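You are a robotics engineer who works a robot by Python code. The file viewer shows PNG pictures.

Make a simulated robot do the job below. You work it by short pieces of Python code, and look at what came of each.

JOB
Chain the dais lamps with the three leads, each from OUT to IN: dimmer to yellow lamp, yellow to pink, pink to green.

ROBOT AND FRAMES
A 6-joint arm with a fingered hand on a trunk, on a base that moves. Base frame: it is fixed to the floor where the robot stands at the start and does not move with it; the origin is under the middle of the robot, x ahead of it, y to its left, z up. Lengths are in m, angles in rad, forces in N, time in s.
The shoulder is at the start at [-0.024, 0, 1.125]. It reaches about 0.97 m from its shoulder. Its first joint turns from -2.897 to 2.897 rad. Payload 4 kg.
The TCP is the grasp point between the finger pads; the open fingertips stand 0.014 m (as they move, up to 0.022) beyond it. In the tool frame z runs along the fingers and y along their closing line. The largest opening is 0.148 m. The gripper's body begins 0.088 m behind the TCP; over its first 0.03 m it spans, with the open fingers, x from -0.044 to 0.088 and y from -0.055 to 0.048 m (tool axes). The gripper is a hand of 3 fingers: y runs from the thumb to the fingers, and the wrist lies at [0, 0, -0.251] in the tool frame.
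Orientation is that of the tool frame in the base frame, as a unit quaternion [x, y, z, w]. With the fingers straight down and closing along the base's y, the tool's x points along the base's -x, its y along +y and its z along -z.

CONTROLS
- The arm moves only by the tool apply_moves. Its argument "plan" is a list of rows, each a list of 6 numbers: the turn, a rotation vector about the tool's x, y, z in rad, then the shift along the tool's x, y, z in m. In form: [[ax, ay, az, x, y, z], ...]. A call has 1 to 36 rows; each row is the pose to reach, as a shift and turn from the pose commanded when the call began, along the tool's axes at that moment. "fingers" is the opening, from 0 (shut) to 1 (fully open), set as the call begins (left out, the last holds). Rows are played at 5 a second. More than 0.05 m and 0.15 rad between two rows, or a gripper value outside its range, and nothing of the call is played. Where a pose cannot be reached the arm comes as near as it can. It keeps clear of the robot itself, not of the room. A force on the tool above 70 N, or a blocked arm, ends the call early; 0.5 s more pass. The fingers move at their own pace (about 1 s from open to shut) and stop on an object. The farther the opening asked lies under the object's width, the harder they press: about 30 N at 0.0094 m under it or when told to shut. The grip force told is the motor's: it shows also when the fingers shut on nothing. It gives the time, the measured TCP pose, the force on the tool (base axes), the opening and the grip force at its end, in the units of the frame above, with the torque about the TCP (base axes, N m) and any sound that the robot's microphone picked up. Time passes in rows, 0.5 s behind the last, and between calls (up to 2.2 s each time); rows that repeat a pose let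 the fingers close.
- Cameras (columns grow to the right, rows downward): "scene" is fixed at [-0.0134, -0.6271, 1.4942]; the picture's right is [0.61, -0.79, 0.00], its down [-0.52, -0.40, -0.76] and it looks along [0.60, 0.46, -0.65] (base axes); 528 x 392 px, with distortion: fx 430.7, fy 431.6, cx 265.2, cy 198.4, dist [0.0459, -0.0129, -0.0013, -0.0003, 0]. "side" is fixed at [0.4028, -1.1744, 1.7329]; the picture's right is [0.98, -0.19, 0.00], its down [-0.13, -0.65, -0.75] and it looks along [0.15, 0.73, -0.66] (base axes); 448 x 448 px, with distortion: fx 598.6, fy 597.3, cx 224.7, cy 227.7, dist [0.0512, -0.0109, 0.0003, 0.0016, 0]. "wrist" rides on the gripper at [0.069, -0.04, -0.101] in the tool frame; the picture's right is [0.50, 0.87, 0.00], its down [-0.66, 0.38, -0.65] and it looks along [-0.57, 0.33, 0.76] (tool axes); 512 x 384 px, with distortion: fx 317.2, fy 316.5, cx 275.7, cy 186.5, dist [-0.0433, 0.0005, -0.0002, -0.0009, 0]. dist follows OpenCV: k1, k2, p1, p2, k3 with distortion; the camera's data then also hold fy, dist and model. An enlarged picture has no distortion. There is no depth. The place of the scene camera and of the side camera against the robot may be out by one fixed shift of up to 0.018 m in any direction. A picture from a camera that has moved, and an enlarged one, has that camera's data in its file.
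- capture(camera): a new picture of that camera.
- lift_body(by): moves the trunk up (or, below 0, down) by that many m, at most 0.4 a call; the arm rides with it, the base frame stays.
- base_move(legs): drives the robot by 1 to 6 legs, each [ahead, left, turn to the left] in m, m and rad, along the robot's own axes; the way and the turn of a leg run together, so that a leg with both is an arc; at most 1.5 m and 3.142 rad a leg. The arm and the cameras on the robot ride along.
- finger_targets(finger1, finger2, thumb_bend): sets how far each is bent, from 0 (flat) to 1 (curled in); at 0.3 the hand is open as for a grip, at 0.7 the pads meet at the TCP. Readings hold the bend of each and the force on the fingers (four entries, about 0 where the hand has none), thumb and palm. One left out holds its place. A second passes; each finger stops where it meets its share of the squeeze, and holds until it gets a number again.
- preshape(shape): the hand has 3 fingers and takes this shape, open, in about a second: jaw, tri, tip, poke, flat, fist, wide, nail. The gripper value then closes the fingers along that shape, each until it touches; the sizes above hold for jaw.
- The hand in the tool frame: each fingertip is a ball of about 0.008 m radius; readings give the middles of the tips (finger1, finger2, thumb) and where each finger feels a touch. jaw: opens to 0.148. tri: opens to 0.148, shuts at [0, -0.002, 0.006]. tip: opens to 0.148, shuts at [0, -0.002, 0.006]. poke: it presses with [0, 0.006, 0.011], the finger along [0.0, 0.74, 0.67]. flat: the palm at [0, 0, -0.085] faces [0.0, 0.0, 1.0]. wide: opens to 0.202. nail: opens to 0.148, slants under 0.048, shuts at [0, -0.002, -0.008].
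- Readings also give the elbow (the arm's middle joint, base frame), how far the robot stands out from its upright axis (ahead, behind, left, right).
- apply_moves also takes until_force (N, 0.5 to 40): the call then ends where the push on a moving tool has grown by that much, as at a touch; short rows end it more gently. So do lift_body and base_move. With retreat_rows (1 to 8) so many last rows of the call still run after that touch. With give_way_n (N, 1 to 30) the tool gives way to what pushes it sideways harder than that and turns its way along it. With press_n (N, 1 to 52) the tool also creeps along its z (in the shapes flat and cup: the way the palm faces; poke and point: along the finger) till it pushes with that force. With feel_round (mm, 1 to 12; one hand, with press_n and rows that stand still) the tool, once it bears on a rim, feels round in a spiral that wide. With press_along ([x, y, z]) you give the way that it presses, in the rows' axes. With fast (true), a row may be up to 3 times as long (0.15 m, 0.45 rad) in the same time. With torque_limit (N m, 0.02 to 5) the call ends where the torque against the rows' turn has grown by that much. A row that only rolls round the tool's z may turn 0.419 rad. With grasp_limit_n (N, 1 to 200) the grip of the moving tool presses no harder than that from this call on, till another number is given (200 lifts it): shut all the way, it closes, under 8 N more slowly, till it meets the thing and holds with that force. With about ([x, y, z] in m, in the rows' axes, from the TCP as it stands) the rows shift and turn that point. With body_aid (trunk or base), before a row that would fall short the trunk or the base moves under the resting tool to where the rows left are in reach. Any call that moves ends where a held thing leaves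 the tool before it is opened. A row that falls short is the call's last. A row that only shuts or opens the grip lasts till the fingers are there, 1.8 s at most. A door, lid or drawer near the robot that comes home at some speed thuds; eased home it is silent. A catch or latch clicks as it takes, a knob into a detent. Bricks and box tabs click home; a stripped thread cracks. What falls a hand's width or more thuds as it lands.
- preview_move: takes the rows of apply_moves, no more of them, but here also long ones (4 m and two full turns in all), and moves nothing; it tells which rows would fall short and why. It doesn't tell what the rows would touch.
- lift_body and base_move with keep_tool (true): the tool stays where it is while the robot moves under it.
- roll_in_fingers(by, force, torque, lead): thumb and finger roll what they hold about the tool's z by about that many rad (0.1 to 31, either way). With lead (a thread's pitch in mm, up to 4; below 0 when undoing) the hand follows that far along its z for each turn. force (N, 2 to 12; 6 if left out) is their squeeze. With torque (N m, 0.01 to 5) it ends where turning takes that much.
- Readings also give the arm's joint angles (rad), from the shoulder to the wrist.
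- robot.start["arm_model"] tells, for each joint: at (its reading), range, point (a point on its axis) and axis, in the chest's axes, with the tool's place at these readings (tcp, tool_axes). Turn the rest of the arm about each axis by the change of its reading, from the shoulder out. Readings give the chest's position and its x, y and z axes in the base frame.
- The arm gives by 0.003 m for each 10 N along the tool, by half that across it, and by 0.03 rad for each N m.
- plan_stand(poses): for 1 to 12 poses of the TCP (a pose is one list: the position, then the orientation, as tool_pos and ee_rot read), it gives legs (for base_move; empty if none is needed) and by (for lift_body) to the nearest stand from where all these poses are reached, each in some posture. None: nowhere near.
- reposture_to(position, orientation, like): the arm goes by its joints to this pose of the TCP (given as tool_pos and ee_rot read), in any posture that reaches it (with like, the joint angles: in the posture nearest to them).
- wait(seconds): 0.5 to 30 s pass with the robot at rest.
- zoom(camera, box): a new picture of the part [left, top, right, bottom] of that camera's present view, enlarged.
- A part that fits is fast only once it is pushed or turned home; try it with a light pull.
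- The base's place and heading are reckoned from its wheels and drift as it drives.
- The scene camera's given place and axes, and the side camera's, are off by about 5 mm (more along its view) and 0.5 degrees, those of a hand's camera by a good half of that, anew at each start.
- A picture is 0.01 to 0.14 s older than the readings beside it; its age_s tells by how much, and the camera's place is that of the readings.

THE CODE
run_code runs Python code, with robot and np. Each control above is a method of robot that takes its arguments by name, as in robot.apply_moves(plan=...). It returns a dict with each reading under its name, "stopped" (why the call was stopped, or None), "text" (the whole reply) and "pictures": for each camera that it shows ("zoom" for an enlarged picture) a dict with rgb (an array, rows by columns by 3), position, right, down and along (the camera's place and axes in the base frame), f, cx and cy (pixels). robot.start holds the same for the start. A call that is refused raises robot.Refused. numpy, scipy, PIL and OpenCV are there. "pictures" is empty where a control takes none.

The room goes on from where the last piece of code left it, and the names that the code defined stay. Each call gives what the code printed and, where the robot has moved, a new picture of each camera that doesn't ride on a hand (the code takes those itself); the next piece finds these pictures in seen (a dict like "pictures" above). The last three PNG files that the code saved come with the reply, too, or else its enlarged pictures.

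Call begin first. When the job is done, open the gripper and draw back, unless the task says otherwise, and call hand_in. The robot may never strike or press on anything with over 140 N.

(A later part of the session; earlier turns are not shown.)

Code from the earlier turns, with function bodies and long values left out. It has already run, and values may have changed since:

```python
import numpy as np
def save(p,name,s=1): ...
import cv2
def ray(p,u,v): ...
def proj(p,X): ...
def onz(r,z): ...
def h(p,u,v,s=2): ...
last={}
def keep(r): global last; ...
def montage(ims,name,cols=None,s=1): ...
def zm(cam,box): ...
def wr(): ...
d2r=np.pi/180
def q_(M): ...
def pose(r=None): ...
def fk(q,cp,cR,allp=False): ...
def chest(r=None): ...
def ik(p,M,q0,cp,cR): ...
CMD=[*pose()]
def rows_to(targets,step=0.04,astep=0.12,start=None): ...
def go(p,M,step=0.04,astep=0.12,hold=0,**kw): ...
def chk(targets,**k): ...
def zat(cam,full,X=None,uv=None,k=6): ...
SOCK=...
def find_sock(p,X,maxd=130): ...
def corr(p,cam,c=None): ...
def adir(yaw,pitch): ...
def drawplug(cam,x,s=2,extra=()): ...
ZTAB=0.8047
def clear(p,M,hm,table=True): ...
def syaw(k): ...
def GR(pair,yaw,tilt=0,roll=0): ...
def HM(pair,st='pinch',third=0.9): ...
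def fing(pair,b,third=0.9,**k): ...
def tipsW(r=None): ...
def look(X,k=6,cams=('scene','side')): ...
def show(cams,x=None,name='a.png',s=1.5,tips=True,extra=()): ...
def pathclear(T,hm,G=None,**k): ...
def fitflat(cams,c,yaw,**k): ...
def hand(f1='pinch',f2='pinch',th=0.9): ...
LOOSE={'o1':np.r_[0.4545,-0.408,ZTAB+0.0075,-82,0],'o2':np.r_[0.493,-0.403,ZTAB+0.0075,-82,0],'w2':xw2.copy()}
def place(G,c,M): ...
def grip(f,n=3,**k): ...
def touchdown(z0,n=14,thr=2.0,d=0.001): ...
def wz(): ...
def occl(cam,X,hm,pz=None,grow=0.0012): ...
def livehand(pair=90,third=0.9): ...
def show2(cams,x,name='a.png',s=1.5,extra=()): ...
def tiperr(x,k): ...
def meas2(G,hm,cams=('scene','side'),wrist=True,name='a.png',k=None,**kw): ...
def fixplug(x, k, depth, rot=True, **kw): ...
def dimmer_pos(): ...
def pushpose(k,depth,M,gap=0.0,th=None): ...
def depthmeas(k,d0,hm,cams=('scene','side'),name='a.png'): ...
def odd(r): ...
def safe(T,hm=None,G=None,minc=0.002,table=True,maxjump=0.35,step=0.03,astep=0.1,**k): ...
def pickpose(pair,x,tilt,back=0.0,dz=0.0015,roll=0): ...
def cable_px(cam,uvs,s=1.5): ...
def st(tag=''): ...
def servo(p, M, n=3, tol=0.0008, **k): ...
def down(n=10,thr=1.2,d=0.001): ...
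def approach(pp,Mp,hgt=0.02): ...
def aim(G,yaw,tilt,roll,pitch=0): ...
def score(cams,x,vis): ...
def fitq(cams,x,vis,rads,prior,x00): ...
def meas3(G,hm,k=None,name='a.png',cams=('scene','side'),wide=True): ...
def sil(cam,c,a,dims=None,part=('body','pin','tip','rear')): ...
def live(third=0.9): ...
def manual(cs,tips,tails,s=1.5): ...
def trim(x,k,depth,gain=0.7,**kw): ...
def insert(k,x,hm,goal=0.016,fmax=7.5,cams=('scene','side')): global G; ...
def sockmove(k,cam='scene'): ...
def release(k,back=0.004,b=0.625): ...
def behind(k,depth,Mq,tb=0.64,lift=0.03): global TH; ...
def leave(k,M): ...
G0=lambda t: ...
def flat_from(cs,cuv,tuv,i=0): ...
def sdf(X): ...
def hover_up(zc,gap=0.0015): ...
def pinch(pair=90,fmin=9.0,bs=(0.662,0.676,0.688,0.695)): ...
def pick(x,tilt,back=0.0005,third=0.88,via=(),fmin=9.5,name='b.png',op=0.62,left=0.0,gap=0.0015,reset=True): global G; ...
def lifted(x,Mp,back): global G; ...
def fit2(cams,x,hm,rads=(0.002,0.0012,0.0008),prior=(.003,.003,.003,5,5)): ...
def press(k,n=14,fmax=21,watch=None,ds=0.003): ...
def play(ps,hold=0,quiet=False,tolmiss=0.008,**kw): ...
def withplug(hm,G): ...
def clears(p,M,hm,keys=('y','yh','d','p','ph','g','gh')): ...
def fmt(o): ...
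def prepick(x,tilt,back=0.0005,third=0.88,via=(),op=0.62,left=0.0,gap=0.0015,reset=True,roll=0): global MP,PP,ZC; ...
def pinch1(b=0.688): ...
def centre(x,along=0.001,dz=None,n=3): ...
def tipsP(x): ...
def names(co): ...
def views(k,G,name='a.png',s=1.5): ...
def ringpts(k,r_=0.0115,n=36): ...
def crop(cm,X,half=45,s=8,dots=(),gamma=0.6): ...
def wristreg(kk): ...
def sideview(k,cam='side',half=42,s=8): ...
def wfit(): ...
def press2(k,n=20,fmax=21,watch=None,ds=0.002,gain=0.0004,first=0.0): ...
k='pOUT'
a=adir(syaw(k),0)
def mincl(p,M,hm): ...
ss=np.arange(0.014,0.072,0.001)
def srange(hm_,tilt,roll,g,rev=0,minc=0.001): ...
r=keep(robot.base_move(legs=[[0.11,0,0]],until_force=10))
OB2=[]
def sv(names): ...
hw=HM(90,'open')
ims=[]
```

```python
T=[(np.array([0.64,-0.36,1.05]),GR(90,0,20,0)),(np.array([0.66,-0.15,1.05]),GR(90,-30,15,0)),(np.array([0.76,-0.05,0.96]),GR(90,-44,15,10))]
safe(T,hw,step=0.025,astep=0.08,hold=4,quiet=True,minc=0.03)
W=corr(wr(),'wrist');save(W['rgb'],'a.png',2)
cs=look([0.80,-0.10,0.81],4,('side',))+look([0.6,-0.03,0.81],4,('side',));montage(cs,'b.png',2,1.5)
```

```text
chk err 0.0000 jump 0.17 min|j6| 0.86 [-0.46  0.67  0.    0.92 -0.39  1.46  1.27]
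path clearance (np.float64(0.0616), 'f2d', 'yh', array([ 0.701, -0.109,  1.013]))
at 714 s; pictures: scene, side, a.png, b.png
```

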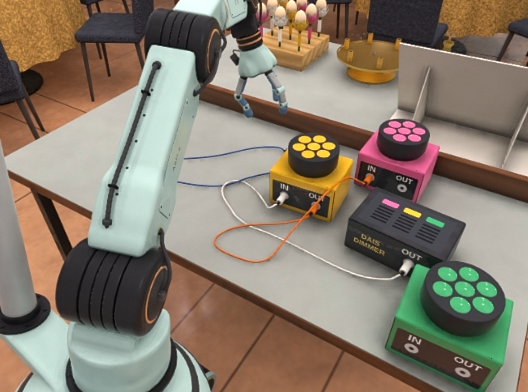

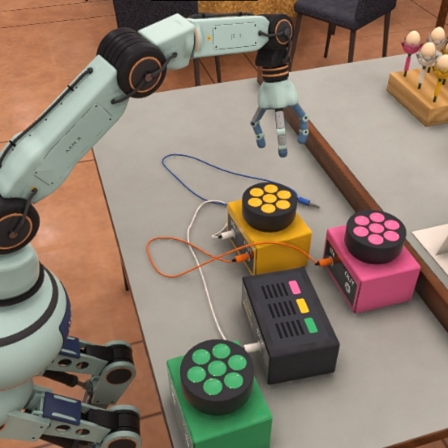

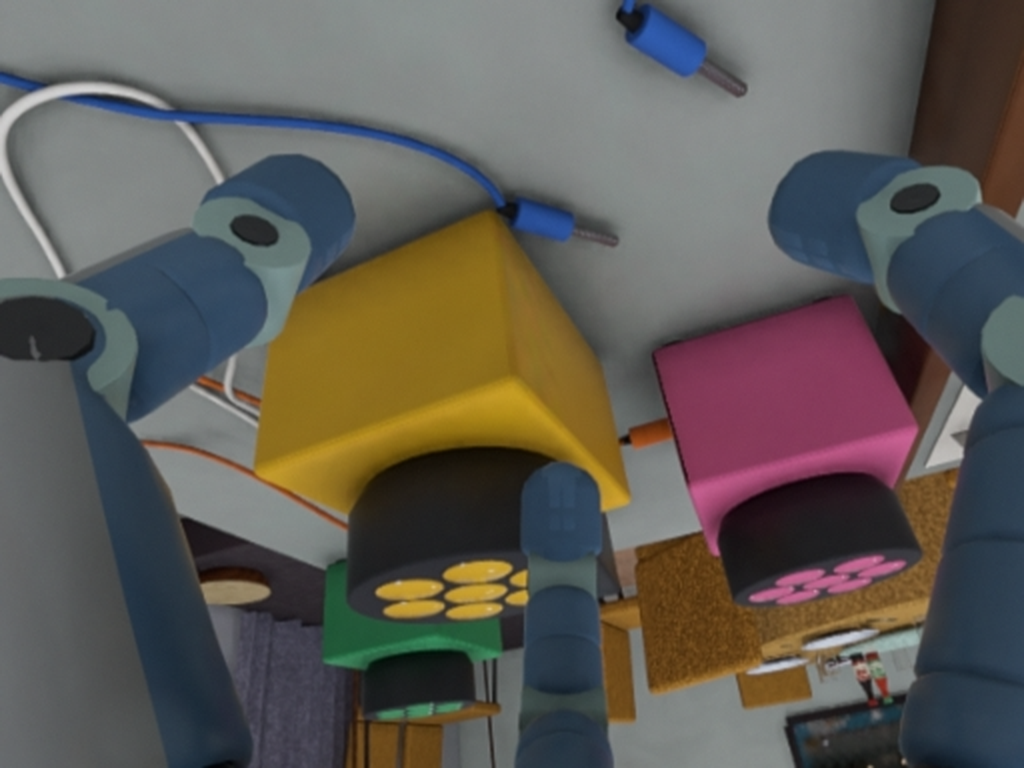

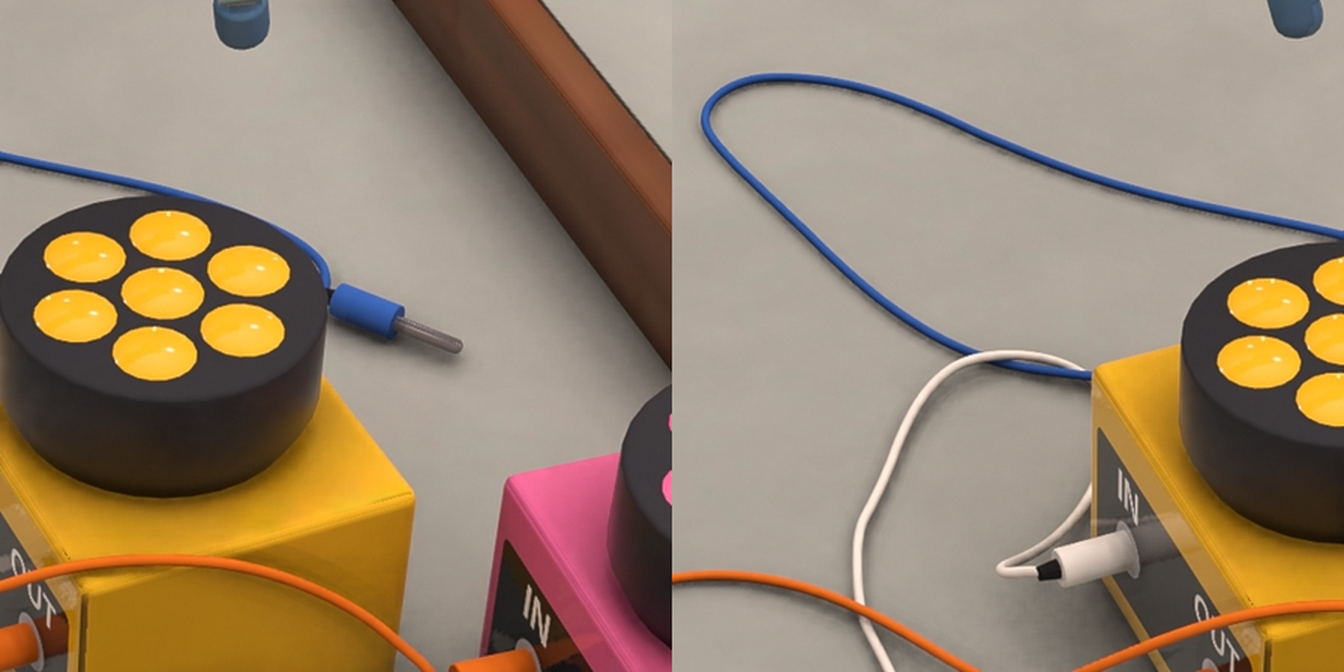

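```python
def fullray(W,u,v): return ray(W,u,v)
zA=corr(zm('wrist',[270,0,410,105]),'wrist');zB=corr(zm('wrist',[210,60,350,165]),'wrist');zX=corr(zm('wrist',[0,10,130,107.5]),'wrist')
cA=onz(ray(W,666/2,40/2),ZTAB+0.0075);tA=onz(ray(W,744/2,90/2),ZTAB+0.0075)
cB=onz(ray(W,543/2,221/2),ZTAB+0.0075);tB=onz(ray(W,617/2,241/2),ZTAB+0.0075)
yw=lambda c,t:np.degrees(np.arctan2(*(t-c)[1::-1]))
sA=look(cA,6,('side',))[0]
xA=fitflat([zA,sA],cA,yw(cA,tA));xB=fitflat([zB],cB,yw(cB,tB))
print(xA,xB)
show2([zA,sA],xA,'a.png');im=drawplug(zB,xB,1.5,());montage([im,cv2.resize(zX['rgb'],None,fx=1.5,fy=1.5)],'b.png',2)
print('rail',onz(ray(W,936/2,5/2),ZTAB),onz(ray(W,912/2,140/2),ZTAB))
print('yellow corner',onz(ray(W,493/2,209/2),ZTAB+0.004))
for uv in [(70,97),(185,115),(300,122),(420,147),(495,192),(10,80)]: print(uv,onz(ray(W,uv[0]/2,uv[1]/2),ZTAB+0.002))
```

```text
plug c [ 0.8165 -0.0858  0.8087] yaw -44.7 pitch 0.0 inl 84/124 []
plug c [ 0.7527 -0.1579  0.8087] yaw -39.3 pitch -0.0 inl 64/67 []
[  0.8165  -0.0858   0.8087 -44.7125   0.0004] [  0.7527  -0.1579   0.8087 -39.3192  -0.    ]
rail [ 0.9267 -0.104   0.8012] [ 0.9349 -0.1726  0.8012]
yellow corner [ 0.7324 -0.1476  0.8052]
(70, 97) [ 0.6008 -0.0461  0.8032]
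(185, 115) [ 0.634  -0.0652  0.8032]
(300, 122) [ 0.6726 -0.0812  0.8032]
(420, 147) [ 0.7125 -0.1067  0.8032]
(495, 192) [ 0.7358 -0.1399  0.8032]
(10, 80) [ 0.5869 -0.0342  0.8032]
at 714 s; pictures: a.png, b.png
```

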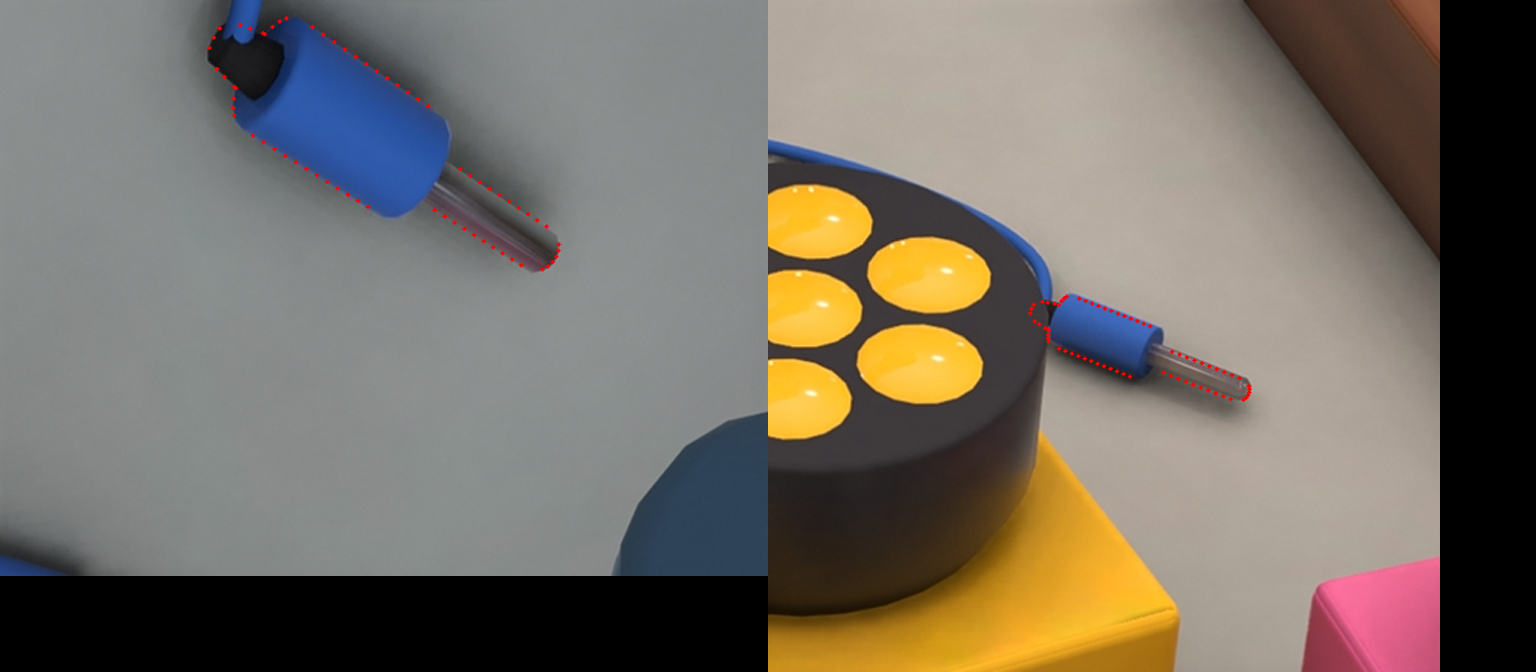

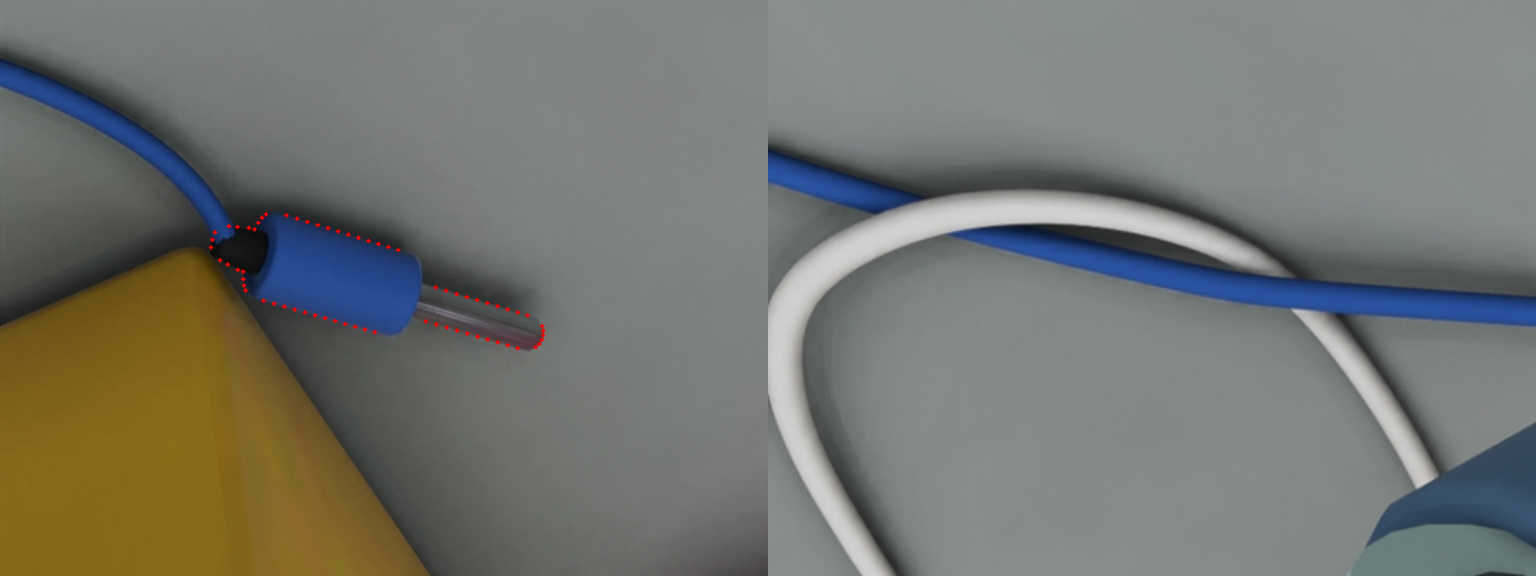

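```python
LOOSE['bA']=xA.copy();LOOSE['bB']=xB.copy()
def trace(cm,color='blue',z=None):
    from skimage.morphology import skeletonize
    hsv=cv2.cvtColor(cm['rgb'],cv2.COLOR_RGB2HSV).astype(int)
    m=(abs(hsv[...,0]-110)<8)&(hsv[...,1]>150)&(hsv[...,2]>60)
    v,u=np.nonzero(skeletonize(m));return np.array([onz(ray(cm,uu,vv),ZTAB+0.002) for uu,vv in zip(u,v)])
def topmap(cm,x0,x1,y0,y1,res=0.001,z=None):
    xs=np.arange(x1,x0,-res);ys=np.arange(y1,y0,-res);X,Y=np.meshgrid(xs,ys,indexing='ij')
    P_=np.stack([X.ravel(),Y.ravel(),np.full(X.size,ZTAB+0.002 if z is None else z)],1);uv=proj(cm,P_).astype(np.float32).reshape(len(xs),len(ys),2)
    im=cv2.remap(cm['rgb'],uv[...,0],uv[...,1],cv2.INTER_CUBIC)
    for xx in np.arange(np.ceil(x0*20)/20,x1,0.05):
        r_=int((x1-xx)/res);im[r_:r_+1,::3]=(255,255,0);cv2.putText(im,'%.2f'%xx,(2,r_-2),0,0.4,(0,0,0))
    for yy in np.arange(np.ceil(y0*20)/20,y1,0.05):
        c_=int((y1-yy)/res);im[::3,c_:c_+1]=(255,255,0);cv2.putText(im,'%.2f'%yy,(c_+2,12),0,0.4,(0,0,0))
    return im
cs=look([0.6,0.1,0.81],2,('side',))
save(topmap(cs[0],0.33,0.95,-0.25,0.5,0.0007),'a.png')
```

```text
at 714 s; pictures: a.png
```

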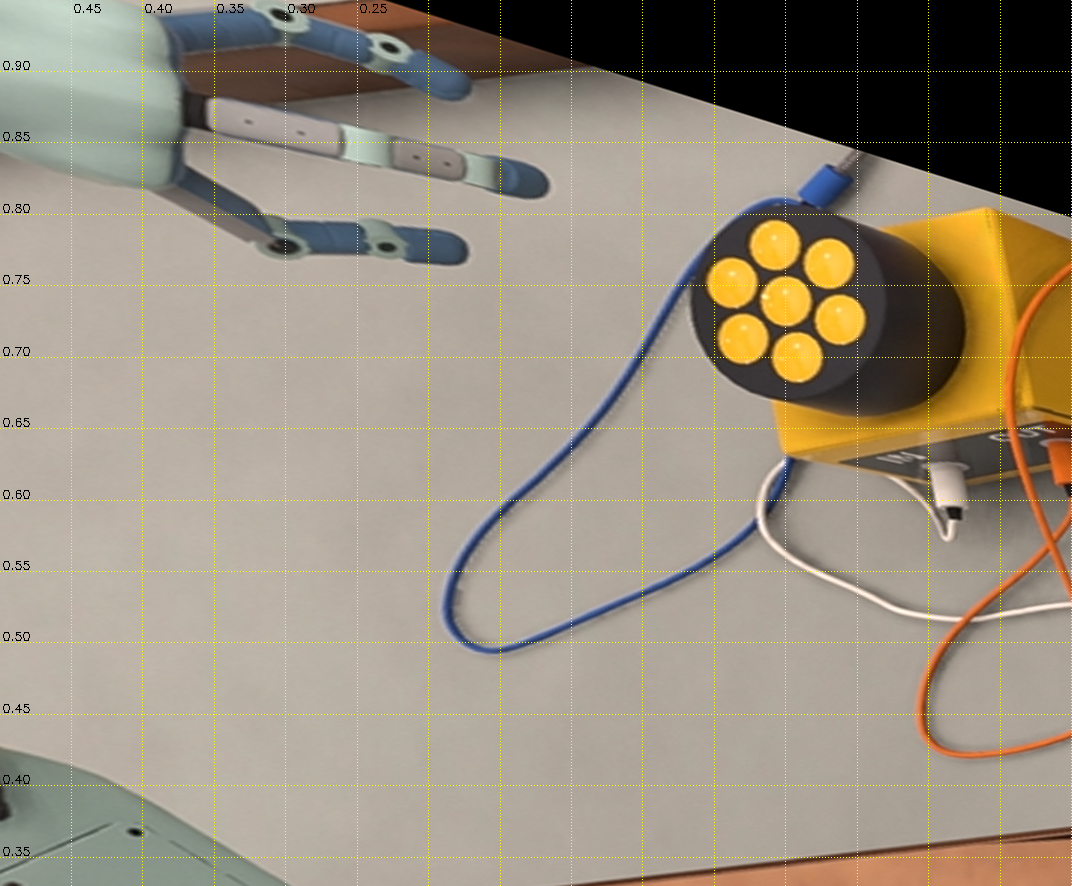

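```python
xc=np.array([0.547,0.0205,ZTAB+0.0075,-63,0])
T=[(np.array([0.66,0.0,0.96]),GR(90,-55,18,0))]
print(prepick(xc,18,back=0.0,via=T,op=0.635,gap=0.0008))
cs=look(xc[:3])+[corr(wz(),'wrist')];show(cs,None,'a.png')
```

```text
pick clearance (np.float64(0.1808), 'f2m', 'y')
chk err 0.0000 jump 0.11 min|j6| 0.88 [-0.79  0.48  0.    1.83 -0.58  0.88  2.3 ]
chk err 0.0000 jump 0.11 min|j6| 1.01 [-0.81  0.38  0.    1.8  -0.52  1.01  2.23]
path clearance (np.float64(0.061), 'f1d', 'table', array([0.543, 0.029, 0.873]))
servo err [-0.32   -0.3075  0.1113]
down 3 [0.8109 0.8095] [0.01, -0.07, 1.84] [0.0, 1.0] [None, [-0.0177, 0.0051, 0.0148], None]
raised [0.001  0.0007] [0.0, 0.0]
 732.6 [[0.0156, 0.0092, 0.0057], [-0.0169, 0.01, 0.0061], [0.0, 0.0189, -0.018]] [0.0, 0.0, 0.0, 0.0, 0.0, 0.0] None None
[0.001  0.0007] [-1.42   -1.1075 -0.0887]
tips in plug frame [[  1.8  13.9   1.7]
 [  2.8 -18.6   1.5]]
True
at 733 s; pictures: scene, side, a.png
```

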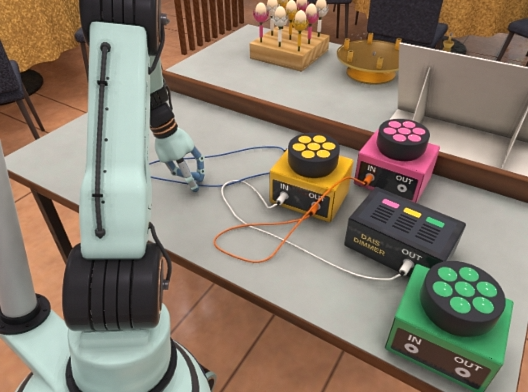

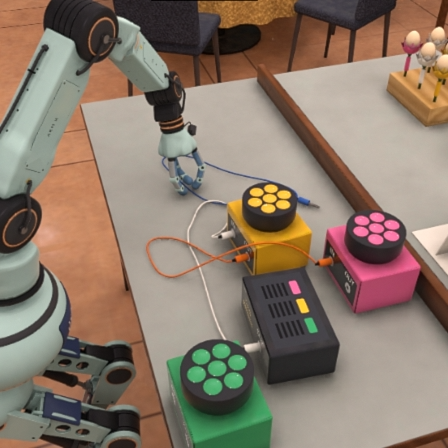

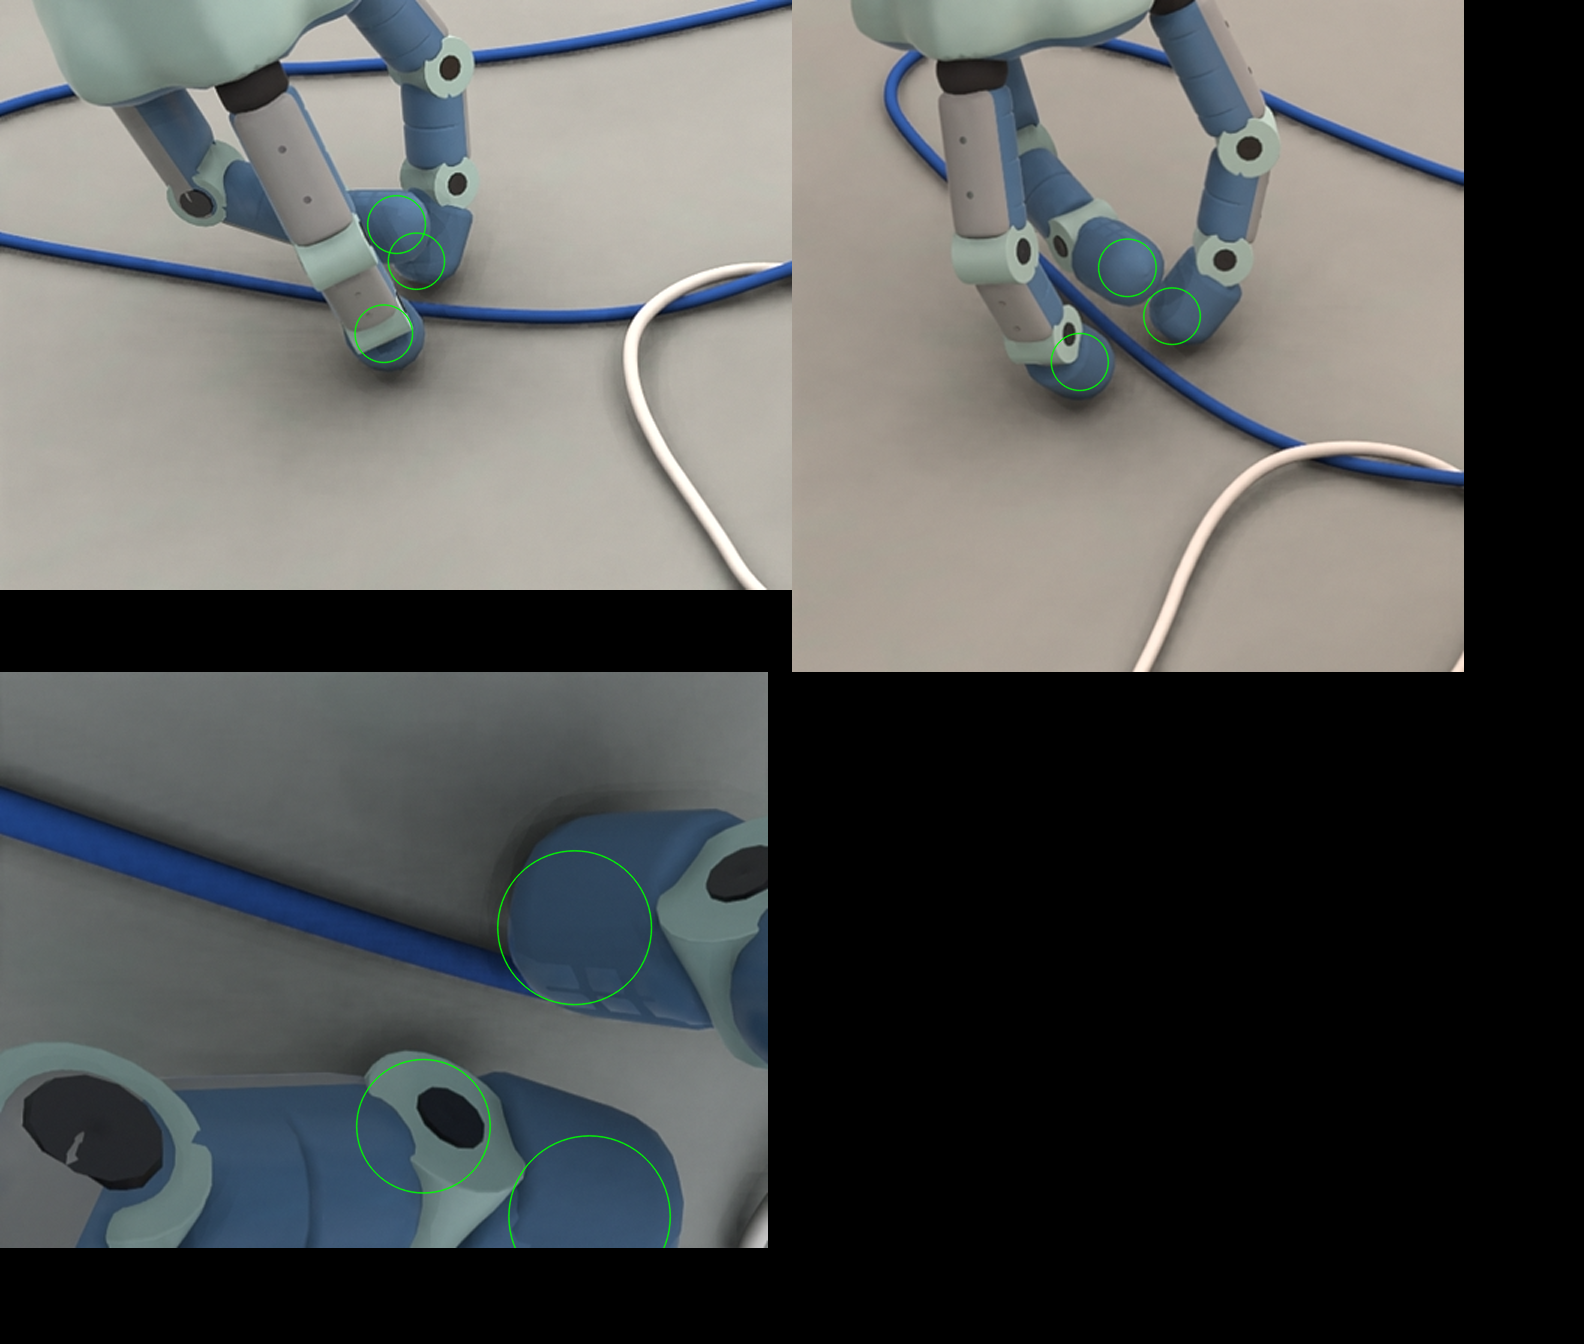

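```python
W0=[]
fing(90,0.715,None);keep(robot.wait(seconds=1.5));st();print(last['mean force'],tipsW()[:2,2]);W0.append(wz())
for i in range(4):
    if last['mean force'][2]>2: break
    go(CMD[0]+[0,0,-0.001],CMD[1],hold=2,quiet=True);print(last['mean force'],last['finger forces'][:2],tipsW()[:2,2])
st();W0.append(wz())
ub=-adir(-63,0)
r=go(CMD[0]+ub*0.04,CMD[1],step=0.004,hold=2,quiet=True);st();print(r.get('mean force'),tipsW()[:2,2]);W0.append(wz())
montage(W0,'a.png',3)
cs=look([0.62,-0.04,0.81],3.5);montage(cs,'b.png',2,1.5)
```

```text
735.4 [[0.0065, 0.0025, 0.0046], [-0.0061, 0.0034, 0.0052], [0.0007, 0.0198, -0.0224]] [0.1, 0.0, 0.0, 0.1, 0.0, 0.0] None None
[-0.05, 0.47, 1.41] [0.8106 0.8103]
[-0.93, -0.18, 2.95] [0.0, 0.0] [0.8096 0.8096]
 736.4 [[0.0065, 0.0025, 0.0046], [-0.0064, 0.0034, 0.0048], [-0.0005, 0.02, -0.0208]] [0.0, 0.0, 0.0, 0.0, 0.1, 0.0] None None
 739.3 [[0.0061, 0.0024, 0.0048], [-0.0069, 0.0024, 0.0046], [-0.0005, 0.02, -0.0208]] [0.0, 4.0, 0.1, 0.0, 0.0, 0.0] [None, [-0.0037, -0.0006, 0.0099], None] None
[1.27, -0.51, 3.47] [0.8094 0.8095]
at 739 s; pictures: scene, side, a.png, b.png
```

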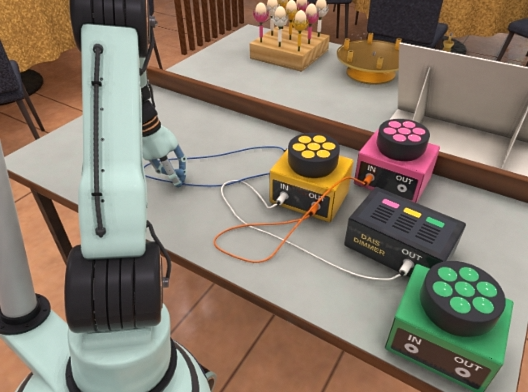

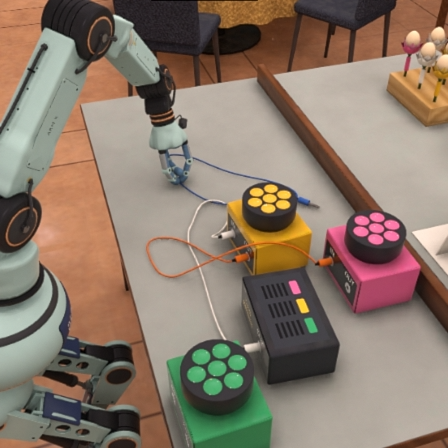

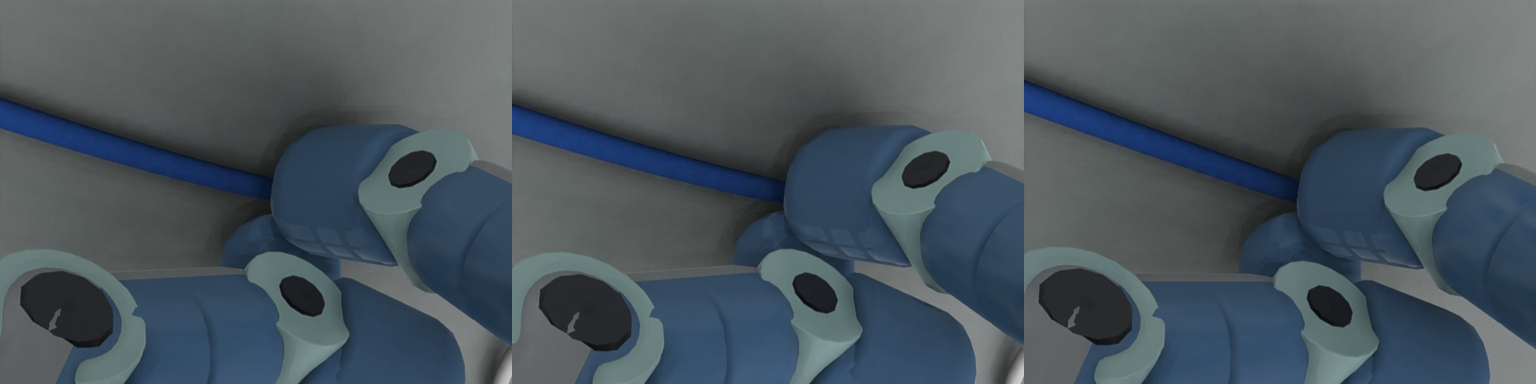

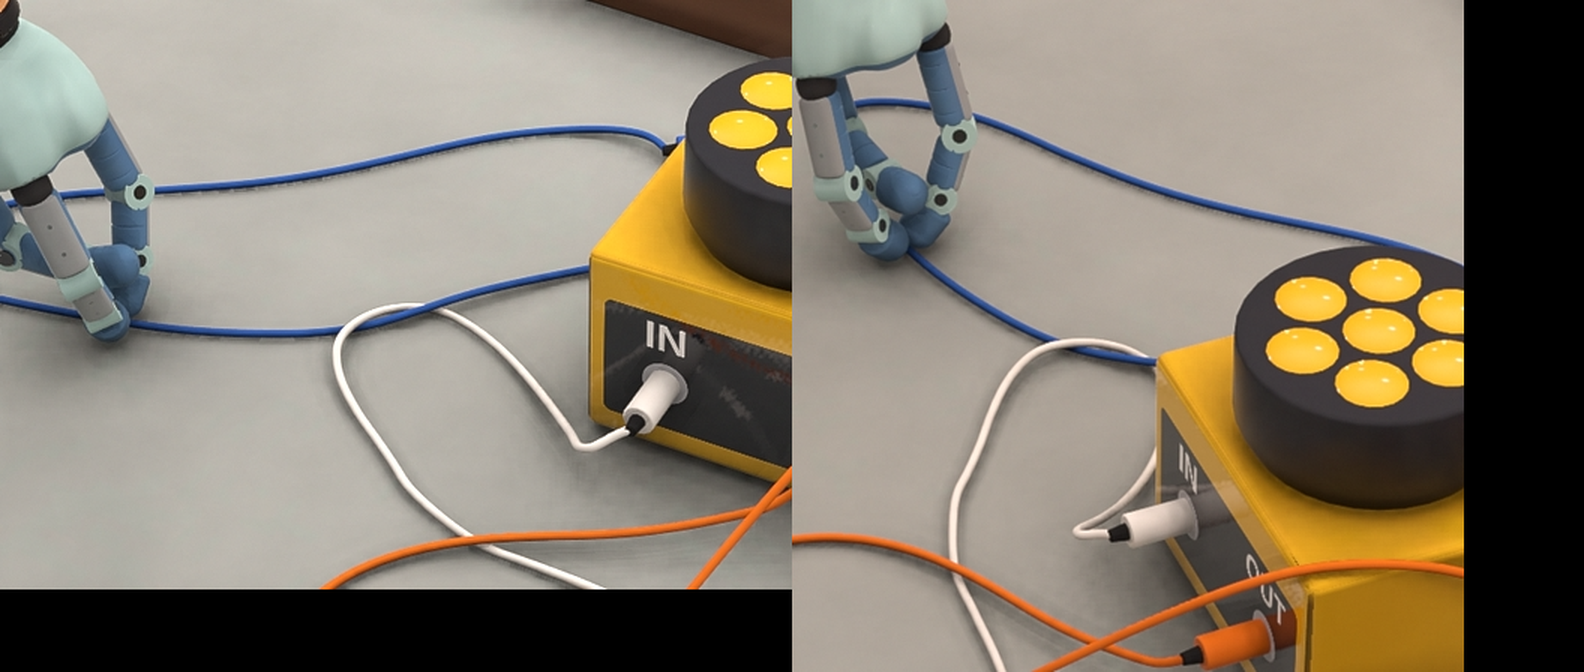

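```python
old=cv2.imread('a.png') if False else None
c2=look([0.6,0.1,0.81],2,('side',))[0]
m2=topmap(c2,0.40,0.85,-0.15,0.3,0.0007)
c3=look([0.6,0.1,0.81],2,('scene',))[0];m3=topmap(c3,0.40,0.85,-0.15,0.3,0.0007)
montage([m2,m3],'a.png',2)
save(wr()['rgb'],'b.png',2)
```

```text
at 739 s; pictures: a.png, b.png
```

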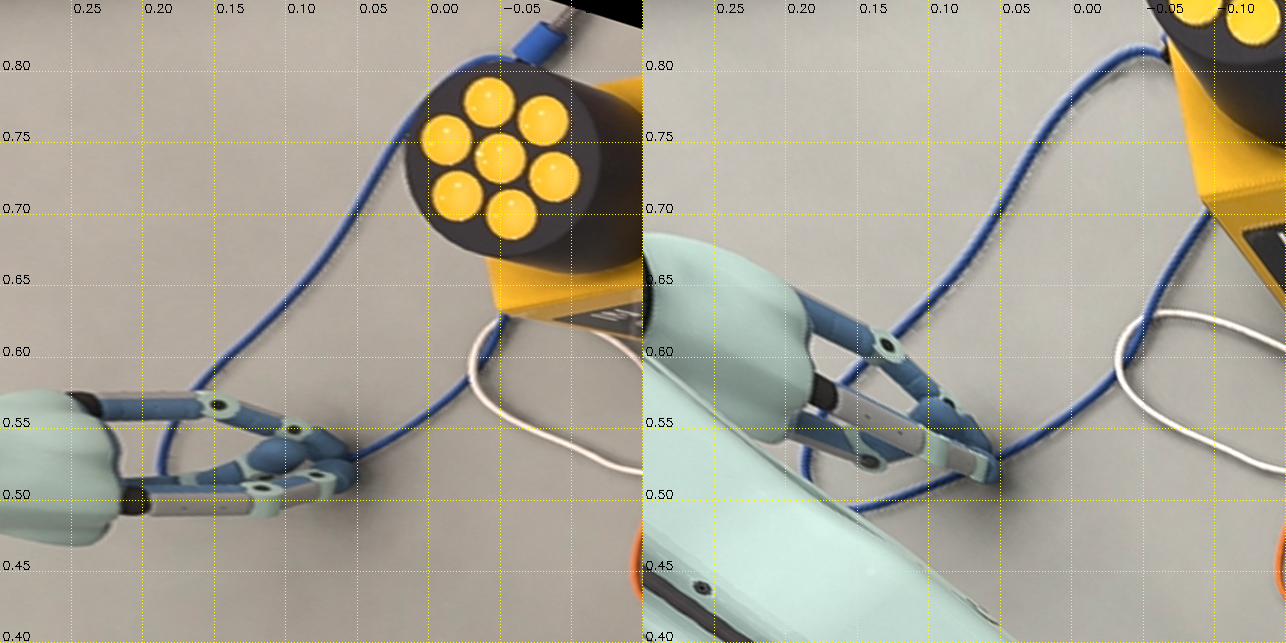

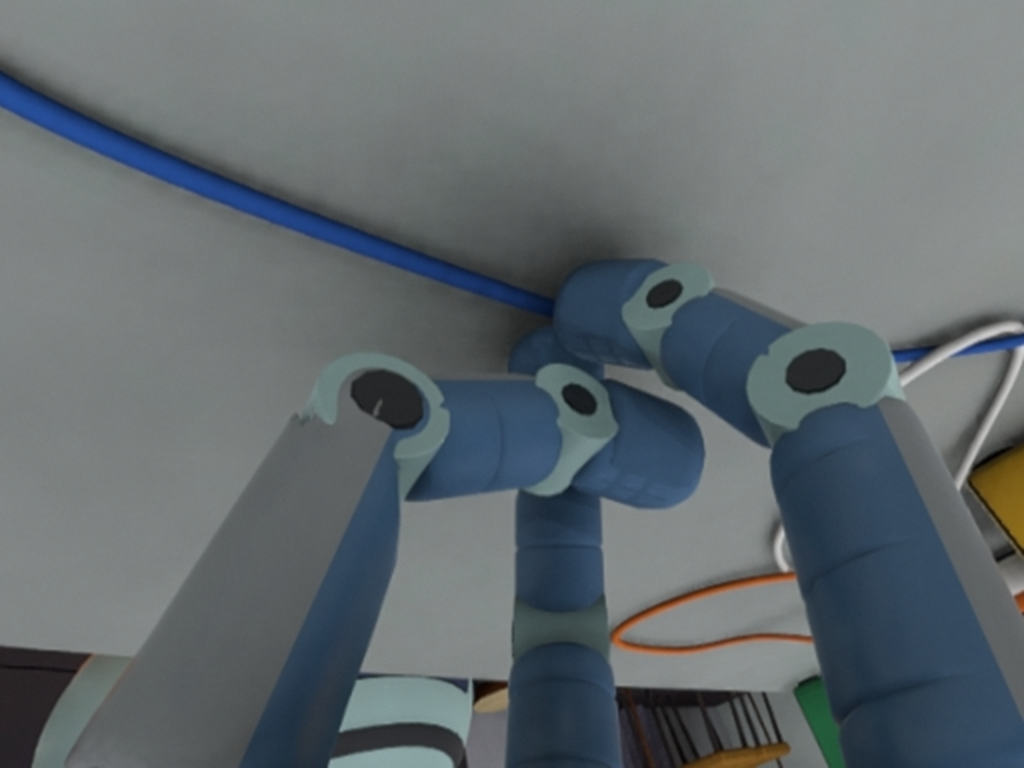

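```python
go(CMD[0]+[0,0,0.03],CMD[1],step=0.01,hold=1,quiet=True);CMD[:]=pose()
fing(90,0.69,0.92);keep(robot.wait(seconds=1));st()
hs=hand('shut','shut',0.9);gs=np.array([0,0.0035,0.006])
def rake(xy,yaw,tilt,roll,z=0.0):
    M=GR(90,yaw,tilt,roll);c=np.r_[xy,ZTAB+0.0095+0.007*abs(np.sin(roll*d2r))+z];return c-M@gs,M
LB=LOOSE.pop('bB')
for tilt in (10,20,30):
  for roll in (20,26,32):
    out=[]
    for xy,yaw in [((0.772,-0.205),-79),((0.765,-0.17),-79),((0.757,-0.135),-79),((0.745,-0.105),-70),((0.73,-0.08),-60)]:
        c=clear(*rake(xy,yaw,tilt,roll),hs,False);out.append('%.1f %s-%s'%(c[0]*1000,c[1],c[2]))
    print(tilt,roll,out)
LOOSE['bB']=LB
for tilt in (10,20): print(clear(*rake((0.772,-0.205),-79,tilt,26),hs,False))
chk([(np.array([0.66,-0.03,0.96]),GR(90,-70,20,10)),rake((0.772,-0.205),-79,20,26,0.1),rake((0.772,-0.205),-79,20,26)])
```

```text
742.9 [[0.0075, 0.0049, 0.0069], [-0.0083, 0.0049, 0.0062], [-0.0001, 0.023, -0.0263]] [0.0, 0.1, 0.1, 0.0, 0.0, 0.1] None None
10 20 ['-0.4 f2p-y', '-0.6 f2p-y', '-1.7 f2p-y', '13.9 f2p-y', '34.5 f1m-bA']
10 26 ['6.3 f2p-y', '6.2 f2p-y', '5.0 f2p-y', '16.9 f2p-y', '30.3 f1m-bA']
10 32 ['10.9 f2m-y', '10.8 f2m-y', '9.6 f2m-y', '16.8 f1m-bA', '26.0 f1m-bA']
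20 20 ['-0.2 f2p-y', '-0.3 f2p-y', '-0.5 f2p-y', '23.1 f2p-y', '38.3 f1m-bA']
20 26 ['6.6 f2p-y', '6.4 f2p-y', '5.9 f2p-y', '20.8 f1m-bA', '34.9 f1m-bA']
20 32 ['11.1 f2m-y', '11.0 f2m-y', '10.0 f2m-y', '15.7 f1m-bA', '31.3 f1m-bA']
30 20 ['-0.6 f2p-y', '-0.7 f2p-y', '4.8 f2m-y', '25.4 f1m-bA', '41.8 f1m-bA']
30 26 ['6.1 f2p-y', '6.0 f2p-y', '7.8 f2m-y', '20.8 f1m-bA', '39.1 f1m-bA']
30 32 ['11.0 f2m-y', '10.8 f2m-y', '10.5 f2d-y', '15.9 f1m-bA', '36.4 f1m-bA']
(np.float64(0.0063), 'f2p', 'y')
(np.float64(0.0066), 'f2p', 'y')
chk err 0.0077 jump 0.30 min|j6| 1.05 [-0.22  1.22  0.    0.28 -0.4   1.89  1.48]
at 743 s; pictures: scene, side
```

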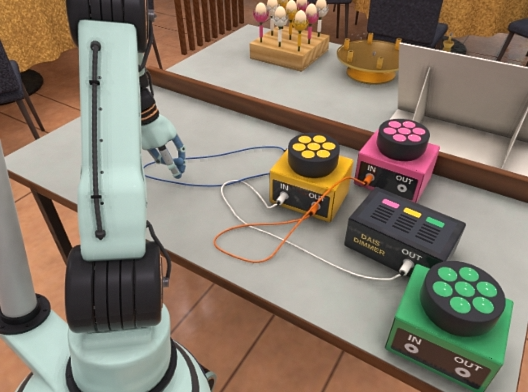

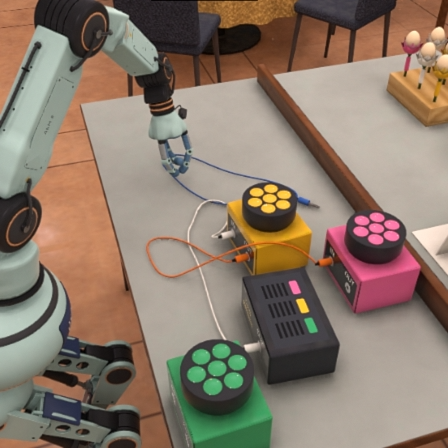

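```python
def armclear(T,**kw):
    q=np.array(last['joint angles']);cp,cR=chest();best=(9,);mj4=9
    for p,M in rows_to(T,**kw):
        q,e=ik(p,M,q,cp,cR);_,_,js=fk(q,cp,cR,True);mj4=min(mj4,q[3])
        X=np.array([js[3]+(js[5]-js[3])*t for t in np.linspace(0,1,12)]+[js[1]+(js[3]-js[1])*t for t in np.linspace(0.3,1,8)]);d=sdf(X)
        for kk,v in d.items():
            if kk!='table' and v.min()-0.06<best[0]: best=(round(v.min()-0.06,3),kk)
    print('arm clearance',best,'min j4 %.2f'%mj4)
LB=LOOSE['bB']
path=[((0.779,-0.209),-79),((0.771,-0.17),-79),((0.764,-0.135),-79),((0.75,-0.105),-70),((0.735,-0.08),-60)]
for tilt,roll in ((25,18),(25,20),(15,19)):
    LOOSE.pop('bB');out=[]
    for xy,yaw in path:
        c=clear(*rake(xy,yaw,tilt,roll),hs,False);out.append('%.1f %s-%s'%(c[0]*1000,c[1],c[2]))
    LOOSE['bB']=LB;print(tilt,roll,out,clear(*rake(path[0][0],-79,tilt,roll),hs,False))
    T=[(np.array([0.66,-0.03,0.92]),GR(90,-70,20,5)),rake((0.775,-0.13),-79,tilt,roll,0.05),rake(path[0][0],-79,tilt,roll,0.035),rake(path[0][0],-79,tilt,roll)]
    chk(T);armclear(T);pathclear(T[:-1],hs)
```

```text
25 18 ['3.6 f2p-y', '3.2 f2p-y', '5.1 f2p-y', '23.6 f1m-bA', '36.9 f1m-bA'] (np.float64(0.0036), 'f2p', 'y')
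chk err 0.0000 jump 0.40 min|j6| 1.03 [-0.24  0.99  0.    0.76 -0.46  1.55  1.65]
arm clearance (np.float64(0.065), 'yh') min j4 0.45
path clearance (np.float64(0.0044), 'f2p', 'y', array([ 0.779, -0.203,  0.852]))
25 20 ['5.8 f2p-y', '5.4 f2p-y', '7.0 f2p-y', '22.2 f1m-bA', '36.0 f1m-bA'] (np.float64(0.0058), 'f2p', 'y')
chk err 0.0135 jump 0.59 min|j6| 1.03 [-0.24  1.34  0.    0.03 -0.49  1.94  1.46]
arm clearance (np.float64(0.012), 'yh') min j4 0.03
path clearance (np.float64(0.0067), 'f2p', 'y', array([ 0.779, -0.203,  0.852]))
15 19 ['4.7 f2p-y', '4.4 f2p-y', '4.3 f2p-y', '18.1 f2p-y', '33.2 f1m-bA'] (np.float64(0.0047), 'f2p', 'y')
chk err 0.0000 jump 0.59 min|j6| 1.03 [-0.18  1.01  0.    0.67 -0.3   1.6   1.56]
arm clearance (np.float64(0.059), 'yh') min j4 0.24
path clearance (np.float64(0.0057), 'f2p', 'y', array([ 0.78 , -0.204,  0.853]))
at 743 s; pictures: none, as the robot has not moved
```

```python
z1=corr(zm('side',[0,260,188,448]),'side');z2=corr(zm('scene',[80,242,282,392]),'scene')
W_=robot.capture(camera='scene')['pictures']['scene']
montage([z1,z2],'a.png',2,1.5)
print(last['stands out'],last['chest position'],last['trunk travel left (down, up)'])
```

```text
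[0.385, 0.315, 0.437, 0.26] [0.1218, -0.2506, 1.0171] [-0.16, 0.157]
at 743 s; pictures: a.png
```

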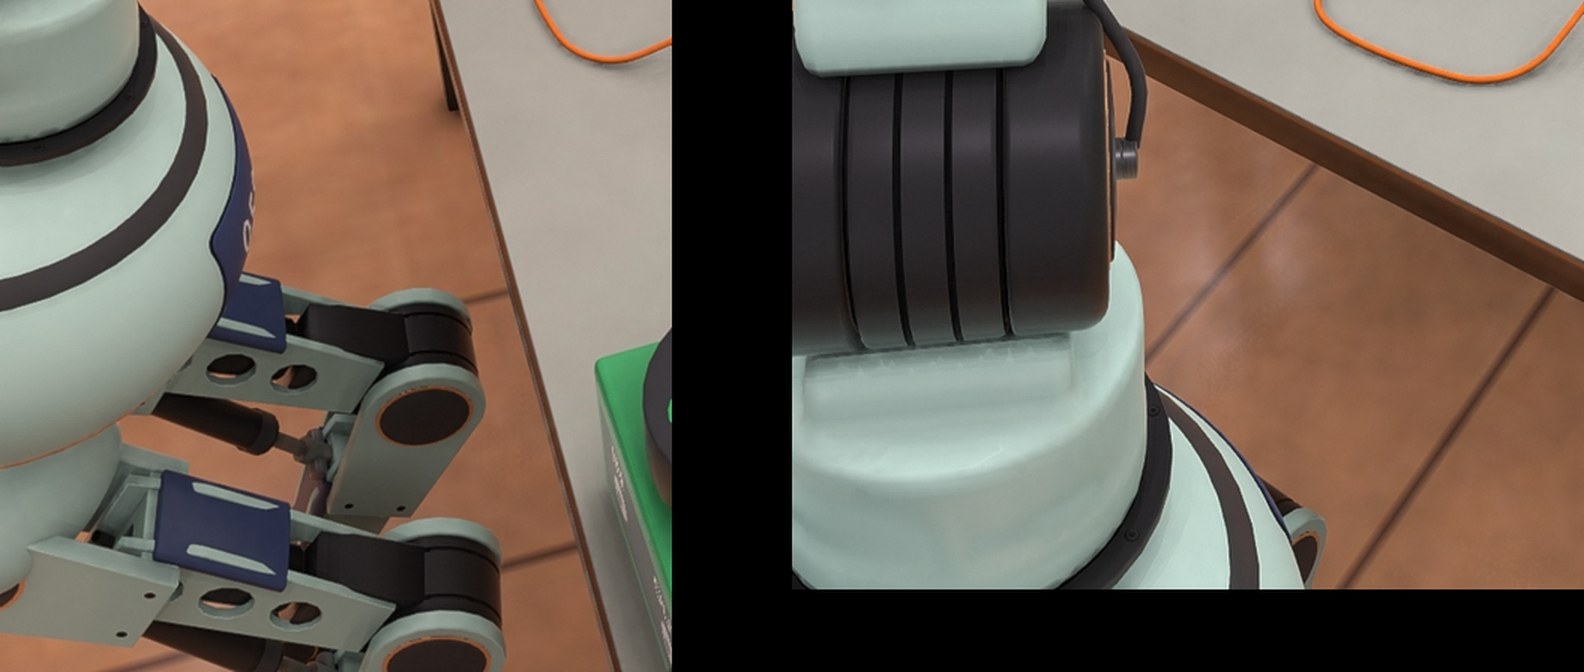

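```python
print('chest front',onz(h(z1,253,170,1.5),0.72),'edge',onz(h(z1,497,250,1.5),ZTAB))
safe([(np.array([0.58,0.0,0.92]),GR(90,-70,20,5))],hs,step=0.02,quiet=True)
r=keep(robot.base_move(legs=[[0.045,0,0]],until_force=10));print(r['stopped'],r['robot x, y, heading'],odd(r));CMD[:]=pose()
T=[rake((0.765,-0.10),-79,22,15,0.07),rake((0.776,-0.165),-79,22,22,0.045)]
armclear(T);safe(T,hs,step=0.02,astep=0.08,hold=4,quiet=True)
W=corr(wr(),'wrist');save(W['rgb'],'a.png',2)
zB=corr(zat('wrist',W,xB[:3]+adir(xB[3],0)*0.015,k=3),'wrist');x_=fitflat([zB],xB[:3],xB[3]);print(x_-xB);show2([zB],x_,'b.png')
```

```text
chest front [ 0.2391 -0.2445  0.72  ] edge [ 0.3845 -0.4042  0.8012]
chk err 0.0000 jump 0.05 min|j6| 1.02 [-0.72  0.4   0.    1.6  -0.44  1.25  2.13]
path clearance (np.float64(0.0315), 'f2d', 'table', array([0.526, 0.06 , 0.846]))
None [0.2344, -0.2502, 0.005] {}
arm clearance (np.float64(0.121), 'yh') min j4 0.91
chk err 0.0000 jump 0.10 min|j6| 1.26 [-0.3   0.85  0.    0.91 -0.39  1.62  1.68]
path clearance (np.float64(0.0151), 'f2m', 'y', array([ 0.773, -0.138,  0.87 ]))
plug c [ 0.7515 -0.1555  0.8087] yaw -39.5 pitch 0.0 inl 65/67 []
[-0.0012  0.0024  0.     -0.1706  0.0001]
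at 751 s; pictures: scene, side, a.png, b.png
```

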